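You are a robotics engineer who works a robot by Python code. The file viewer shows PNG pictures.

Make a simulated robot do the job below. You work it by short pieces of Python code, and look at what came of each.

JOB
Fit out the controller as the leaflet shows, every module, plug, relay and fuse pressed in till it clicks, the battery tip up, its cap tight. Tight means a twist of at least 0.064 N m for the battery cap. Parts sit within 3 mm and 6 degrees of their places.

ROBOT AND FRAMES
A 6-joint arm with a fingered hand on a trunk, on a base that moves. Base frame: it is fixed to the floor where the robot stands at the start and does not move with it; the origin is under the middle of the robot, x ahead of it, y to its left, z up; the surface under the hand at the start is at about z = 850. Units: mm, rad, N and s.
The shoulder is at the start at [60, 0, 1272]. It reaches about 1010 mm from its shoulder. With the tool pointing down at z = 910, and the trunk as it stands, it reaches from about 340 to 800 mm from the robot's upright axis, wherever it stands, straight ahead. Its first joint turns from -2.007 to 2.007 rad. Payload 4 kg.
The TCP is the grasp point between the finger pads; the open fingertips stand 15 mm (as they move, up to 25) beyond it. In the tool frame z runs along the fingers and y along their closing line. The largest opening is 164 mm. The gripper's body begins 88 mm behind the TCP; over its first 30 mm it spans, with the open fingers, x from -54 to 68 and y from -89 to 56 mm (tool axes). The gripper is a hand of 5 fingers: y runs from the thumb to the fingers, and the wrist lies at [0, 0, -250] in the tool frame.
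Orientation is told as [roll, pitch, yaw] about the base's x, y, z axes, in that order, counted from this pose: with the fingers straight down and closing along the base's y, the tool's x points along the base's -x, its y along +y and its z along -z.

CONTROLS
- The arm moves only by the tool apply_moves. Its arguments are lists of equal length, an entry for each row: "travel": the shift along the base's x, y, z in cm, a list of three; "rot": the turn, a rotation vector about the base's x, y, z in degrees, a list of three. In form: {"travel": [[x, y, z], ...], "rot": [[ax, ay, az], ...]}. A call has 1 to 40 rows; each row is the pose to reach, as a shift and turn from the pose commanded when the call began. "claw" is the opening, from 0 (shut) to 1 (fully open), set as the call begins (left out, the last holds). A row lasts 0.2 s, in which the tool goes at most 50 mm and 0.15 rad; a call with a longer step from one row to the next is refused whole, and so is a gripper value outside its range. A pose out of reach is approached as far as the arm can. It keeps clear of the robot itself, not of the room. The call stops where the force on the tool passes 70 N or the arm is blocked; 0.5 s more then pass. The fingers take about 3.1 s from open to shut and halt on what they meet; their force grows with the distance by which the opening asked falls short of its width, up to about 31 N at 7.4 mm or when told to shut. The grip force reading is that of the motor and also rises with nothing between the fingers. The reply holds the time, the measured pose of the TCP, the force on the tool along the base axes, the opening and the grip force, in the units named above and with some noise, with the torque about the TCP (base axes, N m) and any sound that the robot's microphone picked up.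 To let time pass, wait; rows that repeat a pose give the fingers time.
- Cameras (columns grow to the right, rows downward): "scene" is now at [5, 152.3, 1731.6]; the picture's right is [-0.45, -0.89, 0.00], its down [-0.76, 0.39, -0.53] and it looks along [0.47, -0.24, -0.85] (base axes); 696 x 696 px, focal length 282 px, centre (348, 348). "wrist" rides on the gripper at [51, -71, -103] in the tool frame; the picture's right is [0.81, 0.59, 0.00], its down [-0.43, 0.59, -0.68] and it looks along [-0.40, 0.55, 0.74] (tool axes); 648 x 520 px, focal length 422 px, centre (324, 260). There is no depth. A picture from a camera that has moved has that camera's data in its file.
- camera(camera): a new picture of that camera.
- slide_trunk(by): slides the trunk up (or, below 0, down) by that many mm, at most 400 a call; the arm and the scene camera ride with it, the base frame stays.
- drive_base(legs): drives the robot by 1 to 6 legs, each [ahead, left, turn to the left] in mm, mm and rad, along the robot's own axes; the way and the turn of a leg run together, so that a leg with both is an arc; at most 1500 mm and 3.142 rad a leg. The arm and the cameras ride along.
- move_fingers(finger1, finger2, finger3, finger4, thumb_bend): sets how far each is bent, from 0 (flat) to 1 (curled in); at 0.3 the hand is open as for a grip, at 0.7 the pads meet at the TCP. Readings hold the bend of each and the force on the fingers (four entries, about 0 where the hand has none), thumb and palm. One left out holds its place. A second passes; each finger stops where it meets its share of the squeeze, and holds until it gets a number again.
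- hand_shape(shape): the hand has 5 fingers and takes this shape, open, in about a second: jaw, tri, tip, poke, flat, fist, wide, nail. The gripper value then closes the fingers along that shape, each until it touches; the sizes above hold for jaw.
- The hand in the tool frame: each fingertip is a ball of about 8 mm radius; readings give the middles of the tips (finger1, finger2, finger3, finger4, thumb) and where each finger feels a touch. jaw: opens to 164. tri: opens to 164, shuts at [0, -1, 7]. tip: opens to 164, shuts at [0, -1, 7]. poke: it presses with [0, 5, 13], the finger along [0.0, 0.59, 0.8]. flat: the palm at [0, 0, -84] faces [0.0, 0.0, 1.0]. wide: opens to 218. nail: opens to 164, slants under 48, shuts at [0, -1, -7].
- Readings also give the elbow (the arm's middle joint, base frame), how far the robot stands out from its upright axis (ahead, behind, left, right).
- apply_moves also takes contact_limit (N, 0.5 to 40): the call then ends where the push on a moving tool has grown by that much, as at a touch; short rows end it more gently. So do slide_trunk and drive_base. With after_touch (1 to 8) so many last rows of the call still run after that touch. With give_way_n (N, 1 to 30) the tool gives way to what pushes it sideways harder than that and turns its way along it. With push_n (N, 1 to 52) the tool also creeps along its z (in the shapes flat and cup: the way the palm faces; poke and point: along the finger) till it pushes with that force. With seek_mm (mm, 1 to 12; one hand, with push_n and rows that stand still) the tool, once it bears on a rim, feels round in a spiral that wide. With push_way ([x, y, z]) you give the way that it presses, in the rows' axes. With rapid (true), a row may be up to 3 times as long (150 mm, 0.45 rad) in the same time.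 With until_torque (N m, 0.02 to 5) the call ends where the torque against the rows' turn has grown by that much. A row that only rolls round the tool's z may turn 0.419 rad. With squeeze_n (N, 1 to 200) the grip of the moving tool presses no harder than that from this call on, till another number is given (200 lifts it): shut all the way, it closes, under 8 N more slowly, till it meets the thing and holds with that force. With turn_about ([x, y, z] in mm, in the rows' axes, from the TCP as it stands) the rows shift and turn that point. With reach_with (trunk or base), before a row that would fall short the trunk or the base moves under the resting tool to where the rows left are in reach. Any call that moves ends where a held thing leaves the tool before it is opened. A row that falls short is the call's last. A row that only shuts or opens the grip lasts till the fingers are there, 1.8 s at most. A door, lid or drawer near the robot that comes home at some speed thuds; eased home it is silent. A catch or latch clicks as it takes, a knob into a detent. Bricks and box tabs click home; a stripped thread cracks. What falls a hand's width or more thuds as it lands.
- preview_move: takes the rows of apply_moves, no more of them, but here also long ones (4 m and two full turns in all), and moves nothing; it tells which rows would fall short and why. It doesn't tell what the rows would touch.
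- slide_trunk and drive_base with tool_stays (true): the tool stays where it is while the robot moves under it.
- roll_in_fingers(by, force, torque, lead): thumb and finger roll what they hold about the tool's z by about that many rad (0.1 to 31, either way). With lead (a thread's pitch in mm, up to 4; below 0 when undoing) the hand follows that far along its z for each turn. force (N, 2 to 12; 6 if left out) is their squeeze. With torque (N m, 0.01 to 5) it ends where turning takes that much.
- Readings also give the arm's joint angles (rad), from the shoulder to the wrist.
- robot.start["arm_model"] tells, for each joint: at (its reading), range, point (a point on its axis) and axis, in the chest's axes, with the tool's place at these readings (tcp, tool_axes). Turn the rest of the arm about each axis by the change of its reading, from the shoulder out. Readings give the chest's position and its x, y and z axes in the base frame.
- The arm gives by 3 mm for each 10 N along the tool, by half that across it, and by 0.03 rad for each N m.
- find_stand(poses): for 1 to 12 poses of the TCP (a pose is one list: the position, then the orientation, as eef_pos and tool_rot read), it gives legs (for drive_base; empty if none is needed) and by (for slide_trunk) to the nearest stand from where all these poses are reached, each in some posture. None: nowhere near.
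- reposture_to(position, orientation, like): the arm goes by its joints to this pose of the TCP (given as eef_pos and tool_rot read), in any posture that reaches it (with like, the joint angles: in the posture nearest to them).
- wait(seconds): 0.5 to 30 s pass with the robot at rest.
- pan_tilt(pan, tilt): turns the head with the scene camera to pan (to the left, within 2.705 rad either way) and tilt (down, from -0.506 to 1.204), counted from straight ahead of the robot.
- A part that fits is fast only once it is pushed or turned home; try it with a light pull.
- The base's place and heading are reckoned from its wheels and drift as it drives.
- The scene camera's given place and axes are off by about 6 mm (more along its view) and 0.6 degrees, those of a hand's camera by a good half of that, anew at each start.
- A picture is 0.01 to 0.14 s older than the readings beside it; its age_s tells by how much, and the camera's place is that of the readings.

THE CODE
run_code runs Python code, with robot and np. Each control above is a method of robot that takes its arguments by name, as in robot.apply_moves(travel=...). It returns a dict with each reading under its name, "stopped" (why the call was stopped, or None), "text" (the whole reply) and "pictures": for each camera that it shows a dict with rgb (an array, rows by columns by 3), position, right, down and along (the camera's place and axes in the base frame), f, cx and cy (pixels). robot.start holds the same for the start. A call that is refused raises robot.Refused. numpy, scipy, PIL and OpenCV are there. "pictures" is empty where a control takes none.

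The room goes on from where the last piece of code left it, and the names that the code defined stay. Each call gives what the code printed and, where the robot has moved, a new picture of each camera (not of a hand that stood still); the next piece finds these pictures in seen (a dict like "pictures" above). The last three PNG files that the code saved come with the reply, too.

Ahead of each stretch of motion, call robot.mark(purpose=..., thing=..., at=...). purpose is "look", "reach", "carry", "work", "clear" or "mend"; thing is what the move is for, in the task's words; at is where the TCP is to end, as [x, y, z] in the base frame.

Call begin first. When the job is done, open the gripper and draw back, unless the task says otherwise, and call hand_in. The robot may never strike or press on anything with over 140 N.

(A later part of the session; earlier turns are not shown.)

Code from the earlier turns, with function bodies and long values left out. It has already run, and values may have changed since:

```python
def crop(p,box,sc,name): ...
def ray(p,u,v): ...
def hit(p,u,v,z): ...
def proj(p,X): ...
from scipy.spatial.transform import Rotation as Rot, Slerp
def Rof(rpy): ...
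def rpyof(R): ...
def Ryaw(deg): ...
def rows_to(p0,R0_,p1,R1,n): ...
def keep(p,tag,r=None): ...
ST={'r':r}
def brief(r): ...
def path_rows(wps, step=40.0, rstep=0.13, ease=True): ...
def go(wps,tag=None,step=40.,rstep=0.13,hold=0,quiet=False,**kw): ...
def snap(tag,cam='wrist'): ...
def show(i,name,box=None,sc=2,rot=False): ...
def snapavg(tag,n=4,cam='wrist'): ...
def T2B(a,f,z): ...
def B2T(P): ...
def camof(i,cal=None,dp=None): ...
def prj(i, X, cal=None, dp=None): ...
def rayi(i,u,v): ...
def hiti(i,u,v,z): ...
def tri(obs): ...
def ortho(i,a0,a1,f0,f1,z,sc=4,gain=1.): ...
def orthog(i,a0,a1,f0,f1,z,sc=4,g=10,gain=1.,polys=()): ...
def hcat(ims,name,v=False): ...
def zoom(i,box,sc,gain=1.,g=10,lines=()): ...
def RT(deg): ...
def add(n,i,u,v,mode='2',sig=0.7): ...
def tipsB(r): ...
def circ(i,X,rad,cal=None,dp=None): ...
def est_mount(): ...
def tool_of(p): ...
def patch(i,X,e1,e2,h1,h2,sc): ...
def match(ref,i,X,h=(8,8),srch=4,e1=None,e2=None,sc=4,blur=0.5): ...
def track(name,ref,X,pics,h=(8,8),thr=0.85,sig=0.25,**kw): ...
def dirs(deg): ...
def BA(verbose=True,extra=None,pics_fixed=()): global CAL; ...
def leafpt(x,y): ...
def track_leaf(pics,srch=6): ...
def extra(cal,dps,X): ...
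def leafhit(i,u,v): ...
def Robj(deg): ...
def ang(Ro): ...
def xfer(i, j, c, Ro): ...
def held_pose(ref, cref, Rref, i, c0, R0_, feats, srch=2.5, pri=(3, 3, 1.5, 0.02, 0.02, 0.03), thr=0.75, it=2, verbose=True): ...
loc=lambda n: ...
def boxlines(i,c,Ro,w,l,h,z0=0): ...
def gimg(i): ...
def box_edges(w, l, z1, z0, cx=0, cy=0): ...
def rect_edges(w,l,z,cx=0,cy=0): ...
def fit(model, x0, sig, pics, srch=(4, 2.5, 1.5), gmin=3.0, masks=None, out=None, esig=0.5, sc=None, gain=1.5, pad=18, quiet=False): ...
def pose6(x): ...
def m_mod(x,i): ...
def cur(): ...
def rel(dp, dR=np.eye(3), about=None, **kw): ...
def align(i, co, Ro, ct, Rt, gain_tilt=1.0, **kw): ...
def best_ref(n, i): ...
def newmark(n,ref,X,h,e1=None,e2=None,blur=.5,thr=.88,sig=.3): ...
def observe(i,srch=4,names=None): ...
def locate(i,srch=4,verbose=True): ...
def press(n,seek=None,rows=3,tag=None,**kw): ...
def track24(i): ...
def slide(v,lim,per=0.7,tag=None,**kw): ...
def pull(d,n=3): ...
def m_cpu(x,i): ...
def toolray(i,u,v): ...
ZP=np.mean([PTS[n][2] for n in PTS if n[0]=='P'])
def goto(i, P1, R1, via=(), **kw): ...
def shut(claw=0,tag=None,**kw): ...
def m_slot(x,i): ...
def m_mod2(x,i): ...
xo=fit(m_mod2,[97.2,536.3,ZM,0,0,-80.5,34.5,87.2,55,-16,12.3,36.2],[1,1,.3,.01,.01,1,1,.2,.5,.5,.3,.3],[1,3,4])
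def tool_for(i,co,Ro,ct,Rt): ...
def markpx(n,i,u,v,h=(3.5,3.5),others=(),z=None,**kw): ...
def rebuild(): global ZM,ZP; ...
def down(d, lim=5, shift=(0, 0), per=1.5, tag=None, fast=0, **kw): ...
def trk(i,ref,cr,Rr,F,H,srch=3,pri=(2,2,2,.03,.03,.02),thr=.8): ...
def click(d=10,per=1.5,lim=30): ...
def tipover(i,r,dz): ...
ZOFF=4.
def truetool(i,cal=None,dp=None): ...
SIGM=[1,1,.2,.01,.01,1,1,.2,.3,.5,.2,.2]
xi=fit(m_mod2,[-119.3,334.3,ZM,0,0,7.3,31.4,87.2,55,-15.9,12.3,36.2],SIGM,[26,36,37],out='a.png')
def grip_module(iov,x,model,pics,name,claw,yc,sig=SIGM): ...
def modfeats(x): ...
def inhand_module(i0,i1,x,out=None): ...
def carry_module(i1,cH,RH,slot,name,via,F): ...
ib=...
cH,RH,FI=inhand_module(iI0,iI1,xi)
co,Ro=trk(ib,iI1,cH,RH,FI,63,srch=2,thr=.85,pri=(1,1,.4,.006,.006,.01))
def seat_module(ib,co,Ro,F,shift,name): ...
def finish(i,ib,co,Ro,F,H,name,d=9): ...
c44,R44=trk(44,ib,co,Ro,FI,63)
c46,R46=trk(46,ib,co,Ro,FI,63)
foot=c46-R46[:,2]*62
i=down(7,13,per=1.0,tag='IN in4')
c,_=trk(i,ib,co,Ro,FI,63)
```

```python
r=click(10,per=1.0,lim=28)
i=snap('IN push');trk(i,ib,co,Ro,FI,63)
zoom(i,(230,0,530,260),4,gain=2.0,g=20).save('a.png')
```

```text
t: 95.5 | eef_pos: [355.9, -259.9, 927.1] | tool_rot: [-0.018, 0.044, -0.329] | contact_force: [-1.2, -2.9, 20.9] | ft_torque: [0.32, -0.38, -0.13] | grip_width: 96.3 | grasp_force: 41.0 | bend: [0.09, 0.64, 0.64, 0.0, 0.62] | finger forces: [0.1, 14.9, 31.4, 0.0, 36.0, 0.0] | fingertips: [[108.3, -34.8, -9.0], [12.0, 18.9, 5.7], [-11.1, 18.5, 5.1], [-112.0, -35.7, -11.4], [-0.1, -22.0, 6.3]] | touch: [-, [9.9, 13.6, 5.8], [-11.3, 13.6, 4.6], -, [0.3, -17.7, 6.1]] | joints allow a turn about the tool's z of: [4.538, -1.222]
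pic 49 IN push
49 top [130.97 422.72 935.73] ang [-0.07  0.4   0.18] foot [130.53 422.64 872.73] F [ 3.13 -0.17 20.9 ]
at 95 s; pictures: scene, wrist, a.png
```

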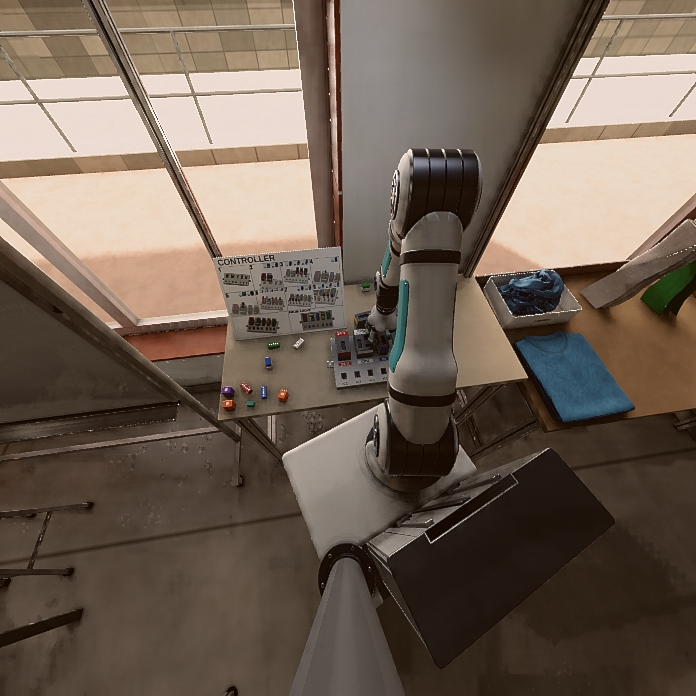

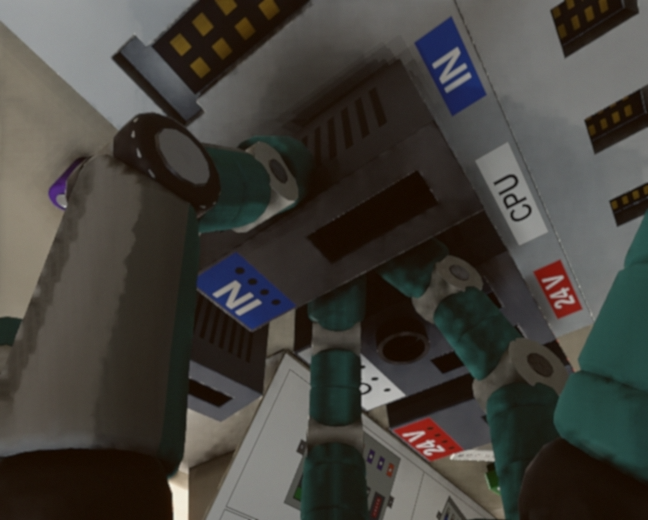

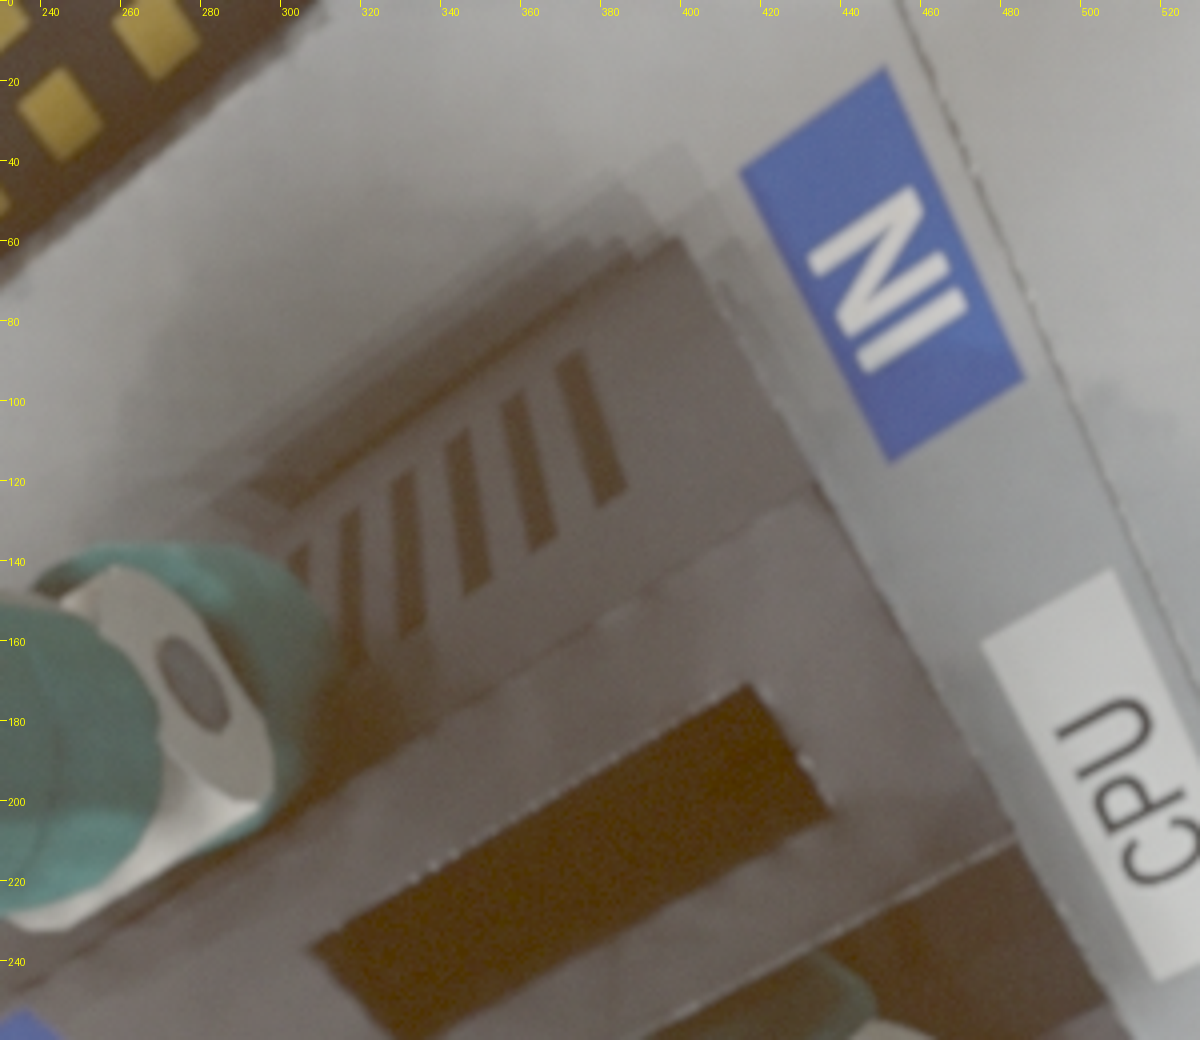

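```python
robot.mark(purpose='mend',thing='IN module',at=list(T2B(129,432,950)))
r=robot.apply_moves(travel=[[0,0,0.4],[0,0,0.85]],rot=[[0,0,0]]*2);ST['r']=r;brief(r)
r=robot.move_fingers(finger2=0.615,finger3=0.615,thumb_bend=0.585);ST['r']=r;brief(r)
i=snap('IN let go');locate(i)
i=goto(i,T2B(130,424,958),RT(0),tag='IN above',step=12);locate(i)
show(i,'a.png')
```

```text
t: 96.1 | eef_pos: [355.7, -260.0, 927.6] | tool_rot: [-0.021, 0.052, -0.327] | contact_force: [-1.2, -0.4, 2.2] | ft_torque: [0.13, -0.23, -0.07] | grip_width: 96.3 | grasp_force: 35.9 | bend: [0.09, 0.64, 0.64, 0.0, 0.62] | finger forces: [0.1, 14.5, 23.1, 0.1, 33.6, 0.1] | fingertips: [[108.3, -34.8, -9.0], [12.0, 18.9, 5.7], [-11.1, 18.5, 5.1], [-112.0, -35.7, -11.4], [-0.1, -22.0, 6.3]] | touch: [-, [11.1, 14.7, 5.8], [-11.1, 13.8, 5.5], -, [0.3, -17.8, 6.3]] | joints allow a turn about the tool's z of: [4.538, -1.222]
t: 97.4 | eef_pos: [356.2, -261.8, 929.6] | tool_rot: [-0.02, 0.054, -0.33] | contact_force: [-0.1, -4.4, 6.9] | mean force: [-2.02, -3.02, 4.01] | ft_torque: [0.16, -0.22, -0.13] | grip_width: 95.4 | grasp_force: 3.3 | bend: [0.09, 0.63, 0.62, 0.0, 0.59] | finger forces: [0.0, 0.1, 7.4, 0.0, 0.1, 0.0] | fingertips: [[108.3, -34.8, -9.0], [11.6, 20.7, 5.6], [-13.4, 23.5, 4.7], [-112.0, -35.7, -11.4], [0.6, -31.1, 6.8]] | touch: [-, -, [-22.2, 37.1, 0.2], -, -]
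pic 50 IN let go
located 50 marks 23 plate 21 med 0.23 max 0.90 [-0.01  0.14 -0.7 ] [-0.22 -0.6  -0.84]
t: 98.6 | eef_pos: [358.4, -261.4, 950.6] | tool_rot: [-0.007, 0.006, -0.336] | contact_force: [-0.8, 0.8, 0.4] | ft_torque: [0.04, -0.01, 0.02] | grip_width: 95.4 | grasp_force: 0.1 | bend: [0.09, 0.61, 0.61, 0.0, 0.58] | finger forces: [0.0, 0.0, 0.1, 0.0, 0.1, 0.0] | fingertips: [[108.3, -34.8, -9.0], [14.1, 21.5, 6.0], [-15.6, 21.1, 5.6], [-112.0, -35.7, -11.4], [0.4, -32.3, 5.8]] | joints allow a turn about the tool's z of: [4.712, -1.222]
pic 51 IN above
located 51 marks 33 plate 23 med 0.21 max 0.81 [-0.06  0.16  0.51] [ 1.46  1.96 -2.05]
at 99 s; pictures: scene, wrist, a.png
```

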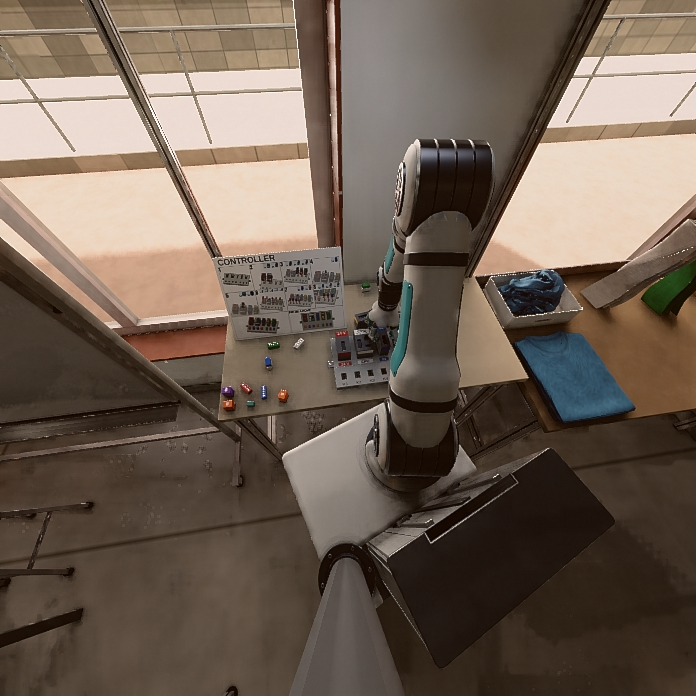

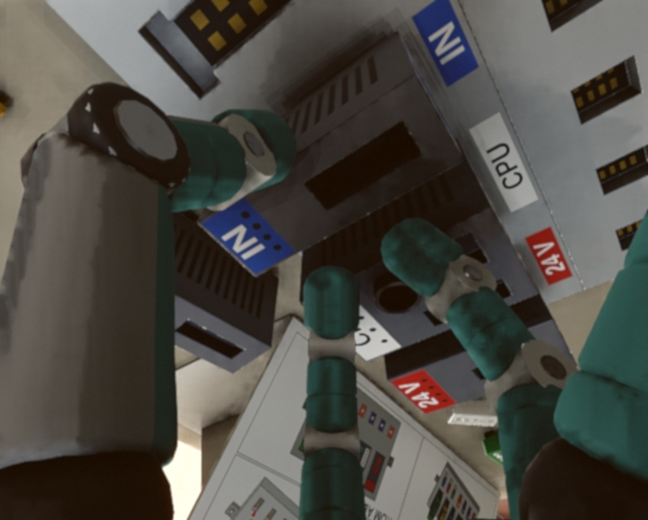

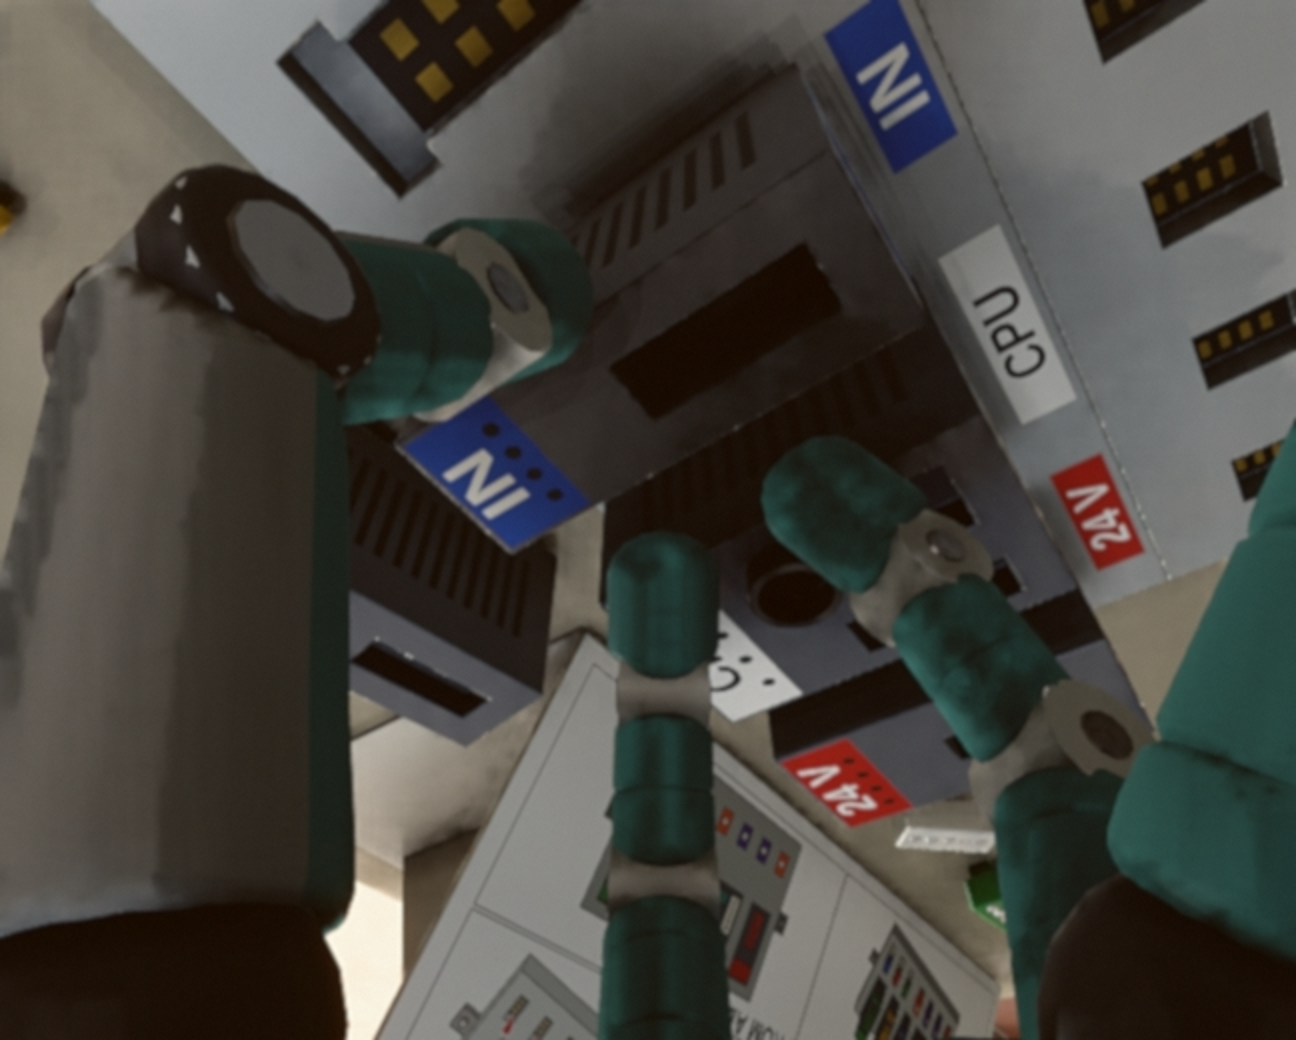

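```python
xs=fit(m_mod2,[130.5,422.6,934.5,0,0,0]+list(xi[6:]),[1,1,2,.5,.5,.5,.1,.1,.2,.2,.1,.1],[51],srch=(5,3,1.5))
robot.mark(purpose='work',thing='IN module',at=list(T2B(130.5,432,943)))
i=goto(51,T2B(130.5,432,956),RT(0),tag='IN top',claw=0.03,hold=3);locate(i)
i=down(12,4,per=2,tag='IN top touch');locate(i);print(B2T(truetool(i)[0]))
r=click(12,lim=26)
i=snap('IN pressed');locate(i);print(B2T(truetool(i)[0]))
xs=fit(m_mod2,[130.5,422.6,932,0,0,0]+list(xi[6:]),[1,1,2,.5,.5,.5,.1,.1,.2,.2,.1,.1],[i],srch=(5,3,1.5),out='a.png')
```

```text
fit [132.06 423.2  934.44   0.14   1.12  -0.2   31.08  87.13  54.83 -15.53  12.33  36.23] sd [0.15 0.07 0.25 0.21 0.13 0.14 0.08 0.09 0.2  0.11 0.1  0.1 ] n 175 in 0.93
t: 99.9 | eef_pos: [364.4, -267.0, 951.4] | tool_rot: [0.001, -0.004, -0.342] | contact_force: [0.4, 0.2, 0.1] | mean force: [-0.04, 0.06, 0.05] | ft_torque: [0.03, 0.0, -0.02] | grip_width: 5.9 | grasp_force: 0.1 | bend: [0.0, 0.69, 0.69, 0.0, 0.68] | finger forces: [0.0, 0.1, 0.0, 0.0, 0.1, 0.0] | fingertips: [[111.3, -36.1, -9.9], [6.9, 7.2, 7.3], [-6.5, 8.1, 7.2], [-113.1, -36.0, -10.7], [0.1, -9.8, 6.4]] | joints allow a turn about the tool's z of: [4.712, -1.222]
pic 52 IN top
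located 52 marks 31 plate 19 med 0.18 max 0.88 [ 0.35  0.49 -0.41] [0.14 0.05 0.51]
t: 101.1 | eef_pos: [364.4, -266.2, 950.2] | tool_rot: [0.001, -0.004, -0.342] | contact_force: [0.1, 0.2, 0.7] | ft_torque: [-0.03, -0.01, 0.01] | grip_width: 6.2 | grasp_force: 0.1 | bend: [0.0, 0.69, 0.69, 0.0, 0.69] | finger forces: [0.0, 0.0, 0.0, 0.0, 0.1, 0.0] | fingertips: [[112.7, -36.3, -11.8], [7.1, 8.1, 6.4], [-6.9, 8.8, 6.8], [-111.2, -36.3, -8.8], [0.1, -9.8, 6.4]] | joints allow a turn about the tool's z of: [4.712, -1.222] | stopped in row 4: the force on the tool changed by as much as was asked; the commanded pose now lies on the row's line, as far along as the tool got
pic 53 IN top touch
located 53 marks 29 plate 18 med 0.19 max 0.71 [-0.52  0.88 -0.23] [ 0.03  0.51 -0.28]
[131.2  432.48 953.4 ]
t: 103.2 | eef_pos: [365.1, -263.6, 943.2] | tool_rot: [0.007, -0.004, -0.343] | contact_force: [0.6, 4.4, 17.1] | ft_torque: [0.2, -0.04, 0.0] | grip_width: 5.4 | grasp_force: 0.1 | bend: [0.0, 0.68, 0.68, 0.0, 0.69] | finger forces: [0.1, 11.7, 9.0, 0.0, 0.0, 0.0] | fingertips: [[112.7, -36.3, -11.8], [6.0, 9.0, 7.4], [-6.8, 10.6, 7.3], [-111.2, -36.3, -8.8], [0.1, -9.8, 6.4]] | touch: [-, [5.7, 7.8, 14.5], [-3.8, 10.4, 13.6], -, -] | joints allow a turn about the tool's z of: [4.712, -1.222] | heard: snap
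pic 54 IN pressed
located 54 marks 24 plate 15 med 0.17 max 0.68 [ 1.49  0.37 -0.48] [ 1.19 -0.56  0.68]
[129.16 431.85 947.89]
fit [132.29 422.43 932.4    0.13   1.86  -0.53  31.26  87.06  54.84 -15.72  12.36  36.24] sd [0.13 0.06 0.22 0.16 0.12 0.12 0.08 0.09 0.19 0.1  0.07 0.1 ] n 212 in 0.84
at 103 s; pictures: scene, wrist, a.png
```

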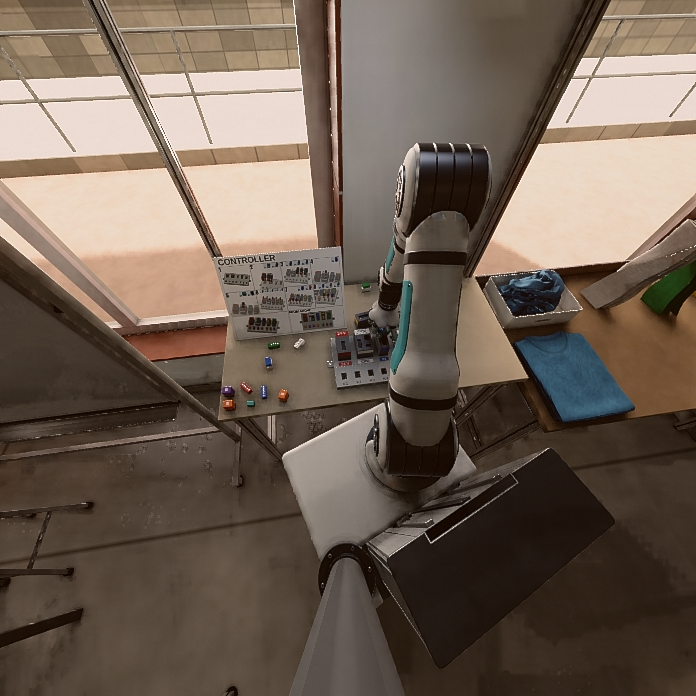

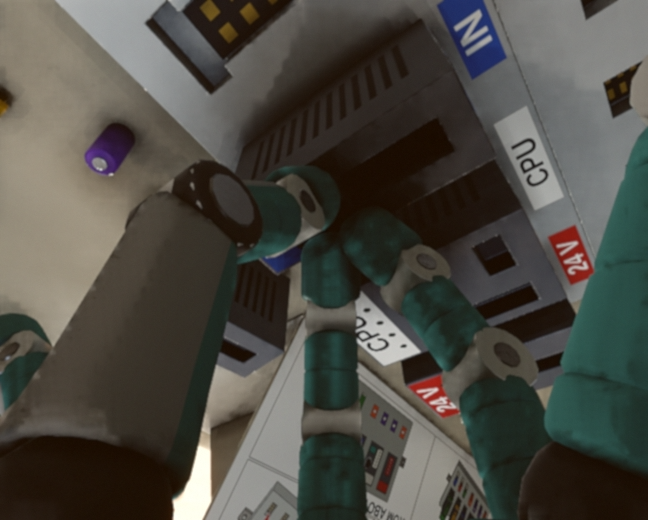

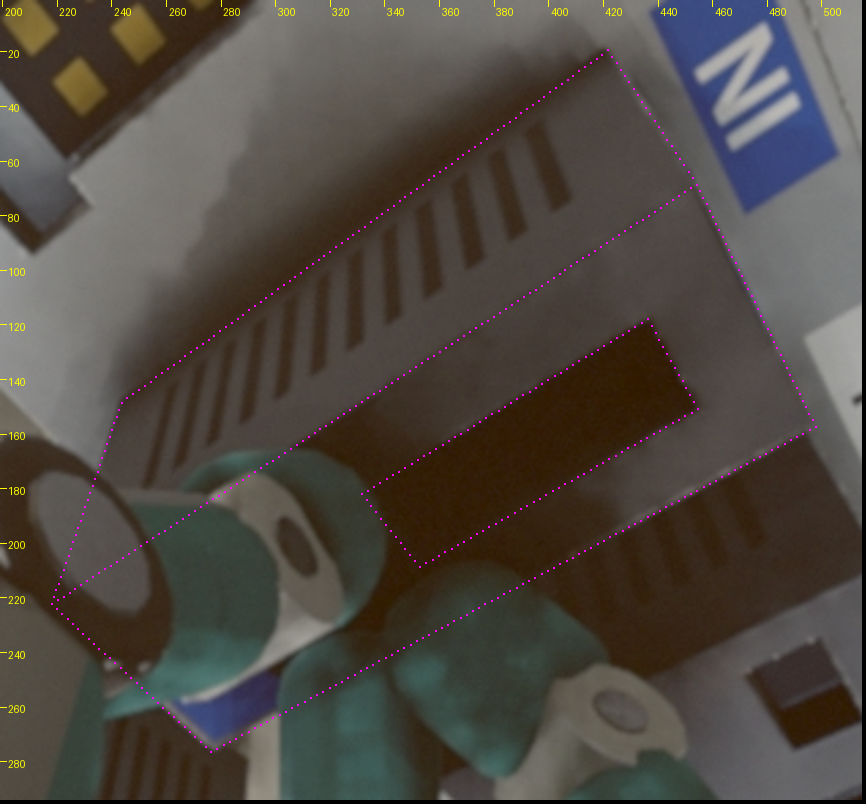

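```python
robot.mark(purpose='reach',thing='OUT module',at=list(T2B(98,538,914)))
r=robot.apply_moves(travel=[[0,0,1.0],[0,0,2.5]],rot=[[0,0,0]]*2);ST['r']=r
ia=go([(T2B(140,440,990),RT(-15))],'to OUT a',claw=0.32)
ib=go([(T2B(110,500,985),RT(-55)),(T2B(98.3,538.8,965),RT(-80.2))],'over OUT',hold=1)
locate(ia);locate(ib)
xs=fit(m_mod2,[130.5,422.6,931.5,0,0,0]+list(xi[6:]),[1,1,2,.5,.5,.5,.1,.1,.2,.2,.1,.1],[ia],srch=(5,3,1.5),out='a.png')
xo=fit(m_mod2,xo,SIGM,[1,4,51,ib],out='b.png')
```

```text
t: 105.2 | eef_pos: [368.5, -277.0, 991.1] | tool_rot: [0.007, -0.001, -0.598] | contact_force: [0.3, -0.4, -0.5] | ft_torque: [0.02, 0.02, 0.01] | grip_width: 52.3 | grasp_force: 0.1 | bend: [0.0, 0.58, 0.58, 0.0, 0.57] | finger forces: [0.0, 0.0, 0.1, 0.0, 0.0, 0.1] | fingertips: [[112.7, -36.3, -11.8], [19.7, 26.8, 5.4], [-18.4, 26.9, 5.6], [-111.2, -36.3, -8.8], [0.0, -34.5, 6.2]] | joints allow a turn about the tool's z of: [4.538, -1.396]
pic 55 to OUT a
t: 107.6 | eef_pos: [477.3, -272.2, 962.8] | tool_rot: [-0.001, 0.001, -1.74] | contact_force: [-0.2, -0.2, 0.5] | ft_torque: [0.0, 0.05, -0.04] | grip_width: 53.4 | grasp_force: 0.0 | bend: [0.0, 0.57, 0.57, 0.0, 0.57] | finger forces: [0.0, 0.0, 0.1, 0.0, 0.1, 0.0] | fingertips: [[112.7, -36.3, -11.8], [19.8, 28.7, 5.8], [-20.1, 27.9, 6.3], [-111.2, -36.3, -8.8], [0.0, -34.5, 6.2]] | joints allow a turn about the tool's z of: [3.142, -2.618]
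pic 56 over OUT
located 55 marks 37 plate 13 med 0.15 max 1.16 [0.1  1.14 0.13] [ 1.39 -1.32 -0.15]
located 56 marks 1 plate 1 med 0.19 max 0.19 [ 0.74 -0.01  0.09] [ 0.22 -0.96 -0.15]
fit [131.17 422.27 931.31  -0.58   0.95   0.14  31.21  87.06  54.92 -15.5   12.38  36.24] sd [0.14 0.08 0.35 0.34 0.12 0.14 0.08 0.1  0.2  0.1  0.08 0.09] n 233 in 0.94
fit [ 99.13 536.66 916.46   0.    -0.   -80.28  35.11  87.3   55.16 -15.85  12.14  36.28] sd [0.06 0.05 0.09 0.01 0.01 0.08 0.08 0.11 0.21 0.11 0.1  0.14] n 580 in 0.93
at 108 s; pictures: scene, wrist, a.png, b.png
```

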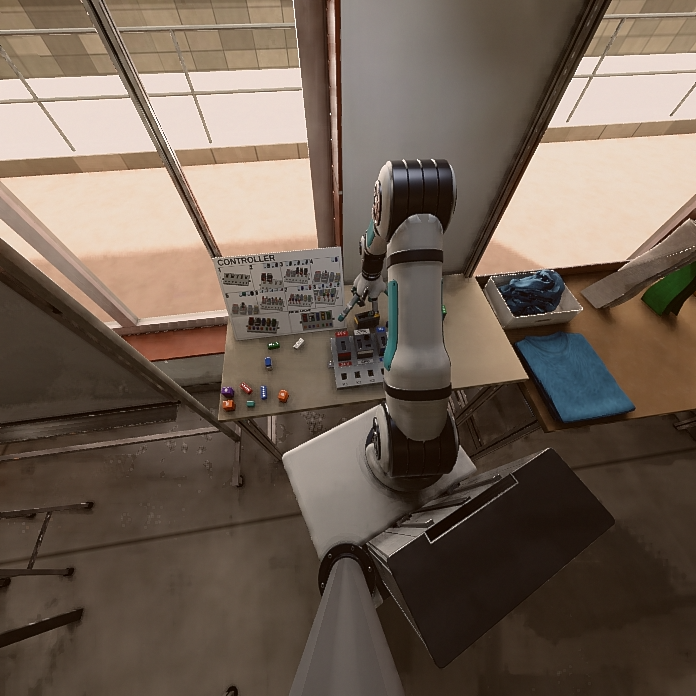

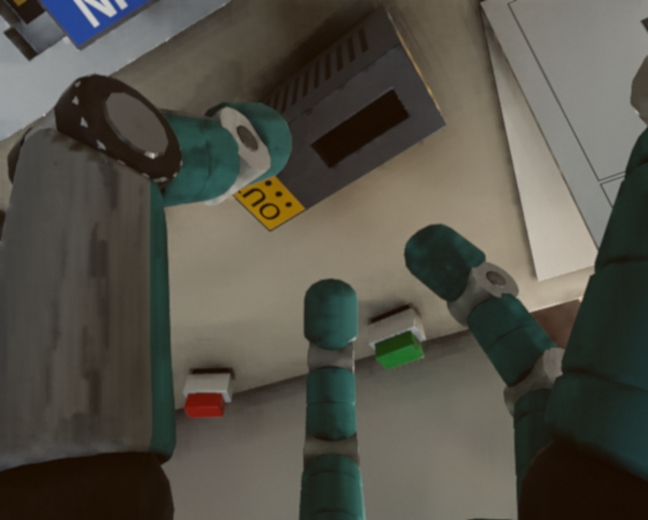

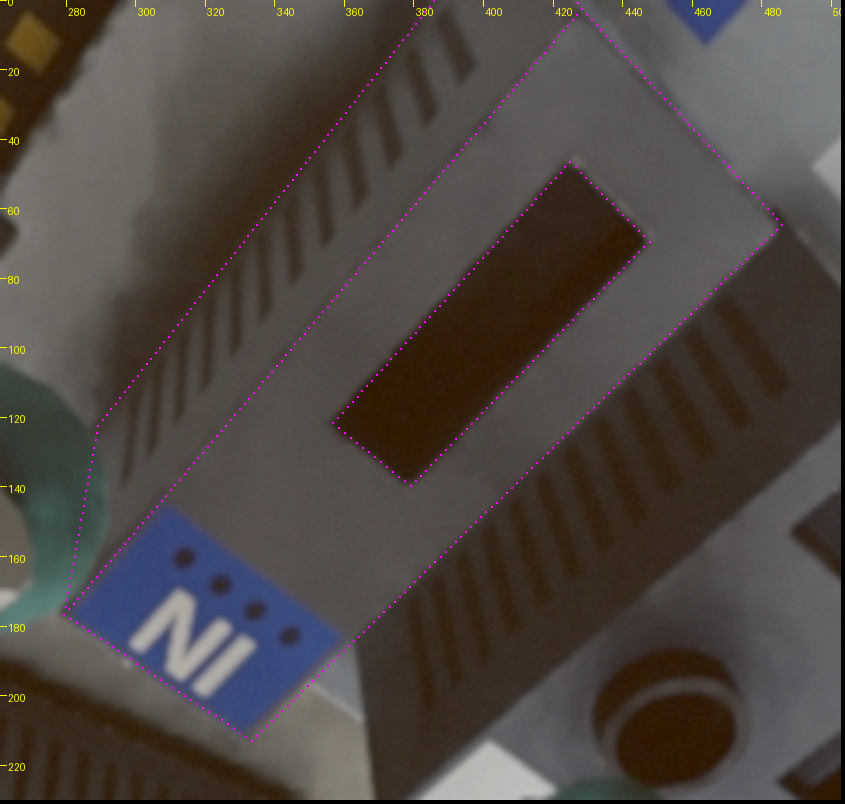

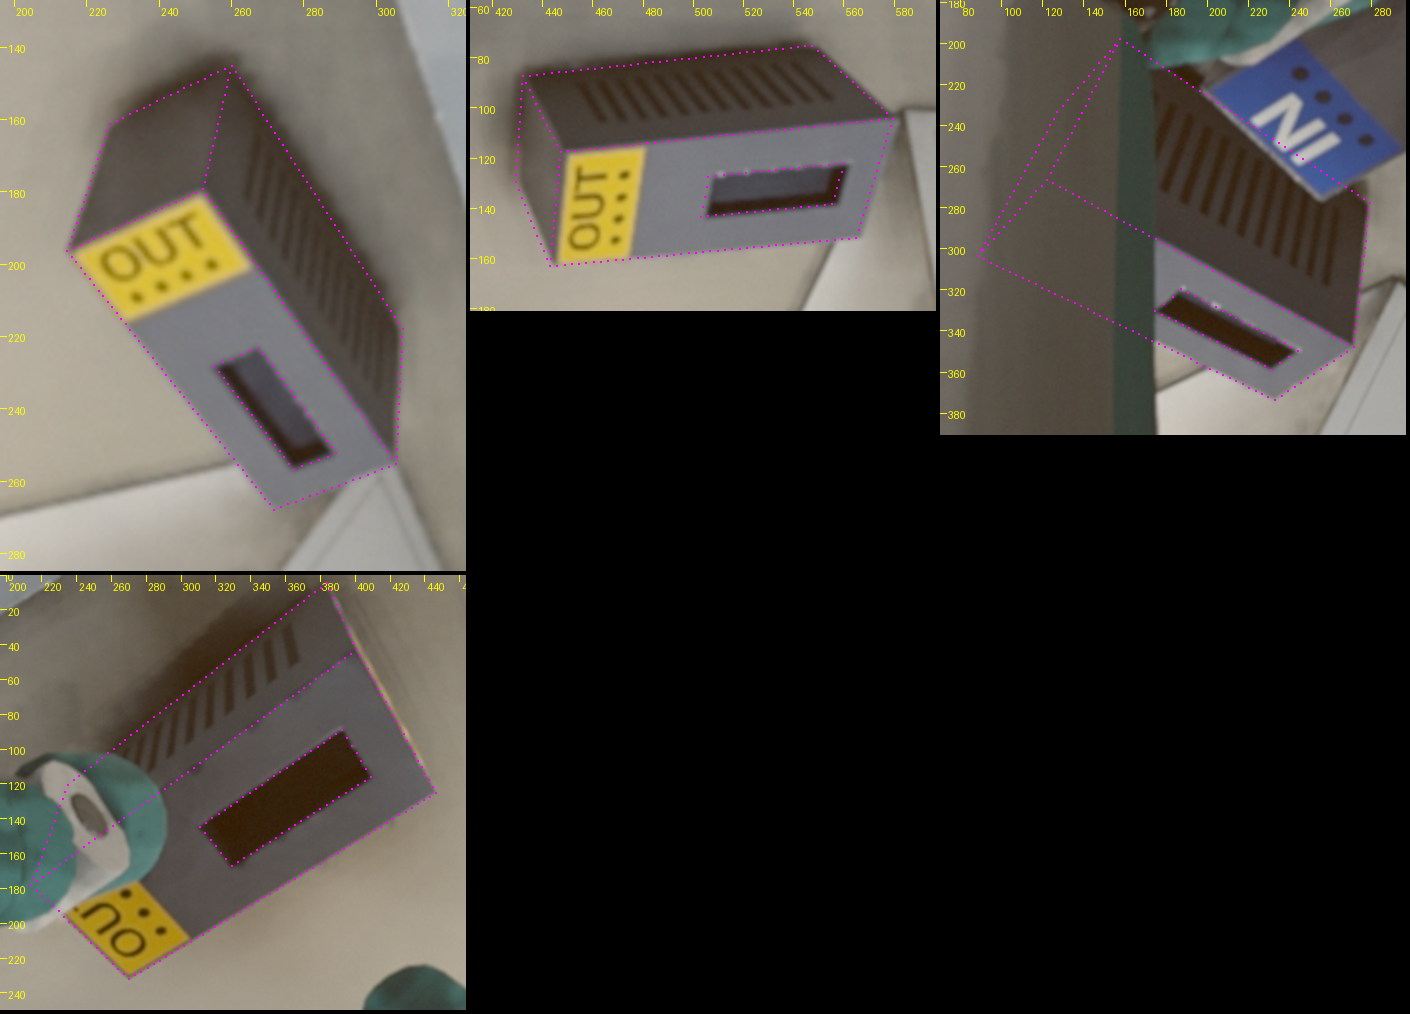

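```python
def grip_module(iov,x,name,claw,yc,dz=1.0):
    c,Ro=pose6(x);R=RT(x[5]);tgt=c+R[:,1]*yc+[0,0,dz]
    robot.mark(purpose='reach',thing=name,at=list(tgt-[0,0,ZOFF]))
    i0=goto(iov,tgt,R,tag=name+' down',step=25,hold=1);locate(i0)
    shut(claw);r=robot.move_fingers(finger1=0,finger4=0);ST['r']=r;brief(r)
    i1=snap(name+' held');locate(i1)
    return i0,i1
xo1=fit(m_mod2,xo,[1,1,.2,.01,.01,.5,.1,.1,.2,.2,.1,.1],[56])
iO0,iO1=grip_module(56,xo1,'OUT module',0.1,2.3)
cH,RH,FO=inhand_module(iO0,iO1,xo1,'c.png')
P,R=truetool(iO1)
if ST['r']['grasp_force']>25:
    ia,ib,co,Ro=carry_module(iO1,cH,RH,(187.5,422.3),'OUT module',lambda Pt,Rt:[(P+[0,0,60],R),(P+T2B(15,-10,92),RT(-72)),(Pt+T2B(-10,15,60),RT(-8))],FO)
    show(ia,'a.png');show(ib,'b.png')
```

```text
fit [ 99.13 536.66 916.59   0.    -0.   -80.26  35.05  87.34  55.25 -15.83  12.23  36.31] sd [0.06 0.08 0.15 0.01 0.01 0.09 0.07 0.09 0.18 0.1  0.08 0.09] n 228 in 0.98
t: 108.7 | eef_pos: [476.4, -270.1, 914.4] | tool_rot: [-0.001, 0.002, -1.737] | contact_force: [-0.7, 0.1, 0.0] | ft_torque: [0.03, 0.01, -0.02] | grip_width: 53.4 | grasp_force: 0.0 | bend: [0.0, 0.57, 0.57, 0.0, 0.57] | finger forces: [0.1, 0.0, 0.0, 0.0, 0.0, 0.0] | fingertips: [[112.7, -36.3, -11.8], [19.8, 28.7, 5.8], [-20.1, 27.9, 6.3], [-111.2, -36.3, -8.8], [0.0, -34.5, 6.2]] | joints allow a turn about the tool's z of: [3.142, -2.618]
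pic 57 OUT module down
located 57 no marks
t: 110.0 | eef_pos: [475.2, -271.3, 911.5] | tool_rot: [-0.001, 0.002, -1.737] | contact_force: [-0.3, 0.2, 0.3] | mean force: [0.18, -0.27, 0.73] | ft_torque: [-0.03, 0.02, -0.01] | grip_width: 37.1 | grasp_force: 30.8 | bend: [0.13, 0.63, 0.63, 0.14, 0.61] | finger forces: [0.0, 14.8, 14.9, 0.0, 29.7, 0.0] | fingertips: [[104.5, -33.6, -3.9], [12.4, 20.7, 5.3], [-13.1, 20.8, 5.7], [-103.1, -34.5, -3.3], [0.4, -24.6, 5.4]] | touch: [-, [12.4, 16.2, 4.8], [-12.8, 16.1, 5.7], -, [0.0, -20.3, 5.8]] | joints allow a turn about the tool's z of: [3.142, -2.618]
t: 111.0 | eef_pos: [475.4, -271.4, 911.6] | tool_rot: [-0.001, 0.002, -1.737] | contact_force: [0.1, -0.1, 0.8] | mean force: [0.03, -0.07, -0.02] | ft_torque: [0.0, 0.01, 0.0] | grip_width: 98.2 | grasp_force: 30.0 | bend: [0.01, 0.63, 0.62, 0.09, 0.61] | finger forces: [0.0, 14.7, 15.1, 0.0, 29.9, 0.0] | fingertips: [[110.6, -35.5, -9.8], [12.4, 20.7, 5.3], [-13.1, 20.8, 5.7], [-110.4, -35.7, -9.3], [0.4, -24.6, 5.4]] | touch: [-, [13.4, 16.8, 4.8], [-13.2, 16.2, 6.4], -, [0.1, -20.4, 6.3]]
pic 58 OUT module held
located 58 no marks
fit [ 98.51 536.95 916.49   0.01  -0.   -80.35  34.99  87.34  55.22 -15.87  12.32  36.32] sd [0.15 0.14 0.21 0.09 0.07 0.1  0.08 0.1  0.18 0.17 0.07 0.1 ] n 203 in 0.88
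in hand [-1.06 -2.35 -0.31] [  0.21   0.7  -80.25]
t: 114.4 | eef_pos: [335.6, -314.7, 998.3] | tool_rot: [-0.015, 0.009, -0.337] | contact_force: [0.7, -0.3, -1.4] | ft_torque: [0.01, 0.0, -0.01] | grip_width: 98.3 | grasp_force: 30.4 | bend: [0.01, 0.63, 0.63, 0.09, 0.61] | finger forces: [0.0, 14.7, 15.3, 0.1, 30.1, 0.1] | fingertips: [[111.6, -36.1, -10.0], [12.4, 20.7, 5.3], [-11.8, 20.6, 5.8], [-110.4, -35.7, -9.3], [0.4, -24.6, 5.4]] | touch: [-, [13.1, 16.3, 4.9], [-12.3, 15.6, 6.1], -, [-0.4, -19.6, 5.7]] | joints allow a turn about the tool's z of: [4.887, -1.047]
pic 59 OUT module high
located 59 marks 46 plate 24 med 0.20 max 0.88 [ 0.71 -0.03 -0.84] [ 0.22 -0.58  0.72]
t: 115.6 | eef_pos: [337.4, -313.4, 946.1] | tool_rot: [-0.006, 0.004, -0.339] | contact_force: [-0.1, -0.4, -1.4] | ft_torque: [0.01, -0.01, 0.04] | grip_width: 98.3 | grasp_force: 30.1 | bend: [0.01, 0.63, 0.63, 0.09, 0.61] | finger forces: [0.1, 14.8, 15.3, 0.1, 30.2, 0.0] | fingertips: [[111.6, -36.1, -10.0], [12.4, 20.7, 5.3], [-11.8, 20.6, 5.8], [-110.4, -35.7, -9.3], [0.4, -24.6, 5.4]] | touch: [-, [13.7, 16.0, 4.7], [-11.9, 16.2, 6.0], -, [0.3, -20.4, 5.5]] | joints allow a turn about the tool's z of: [4.887, -1.047]
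pic 60 OUT module low
located 60 marks 26 plate 18 med 0.19 max 3.47 [-0.11 -0.16  0.11] [-0.14  1.42  0.57]
rigid [187.62 422.69 951.28] [ 0.13  0.28 -0.08] [187.31 422.83 888.28]
60 top [187.6  422.73 951.19] ang [-0.08  0.52  0.47] foot [187.03 422.63 888.2 ] F [ 0.41  0.04 -1.4 ]
at 116 s; pictures: scene, wrist, c.png, a.png, b.png
```

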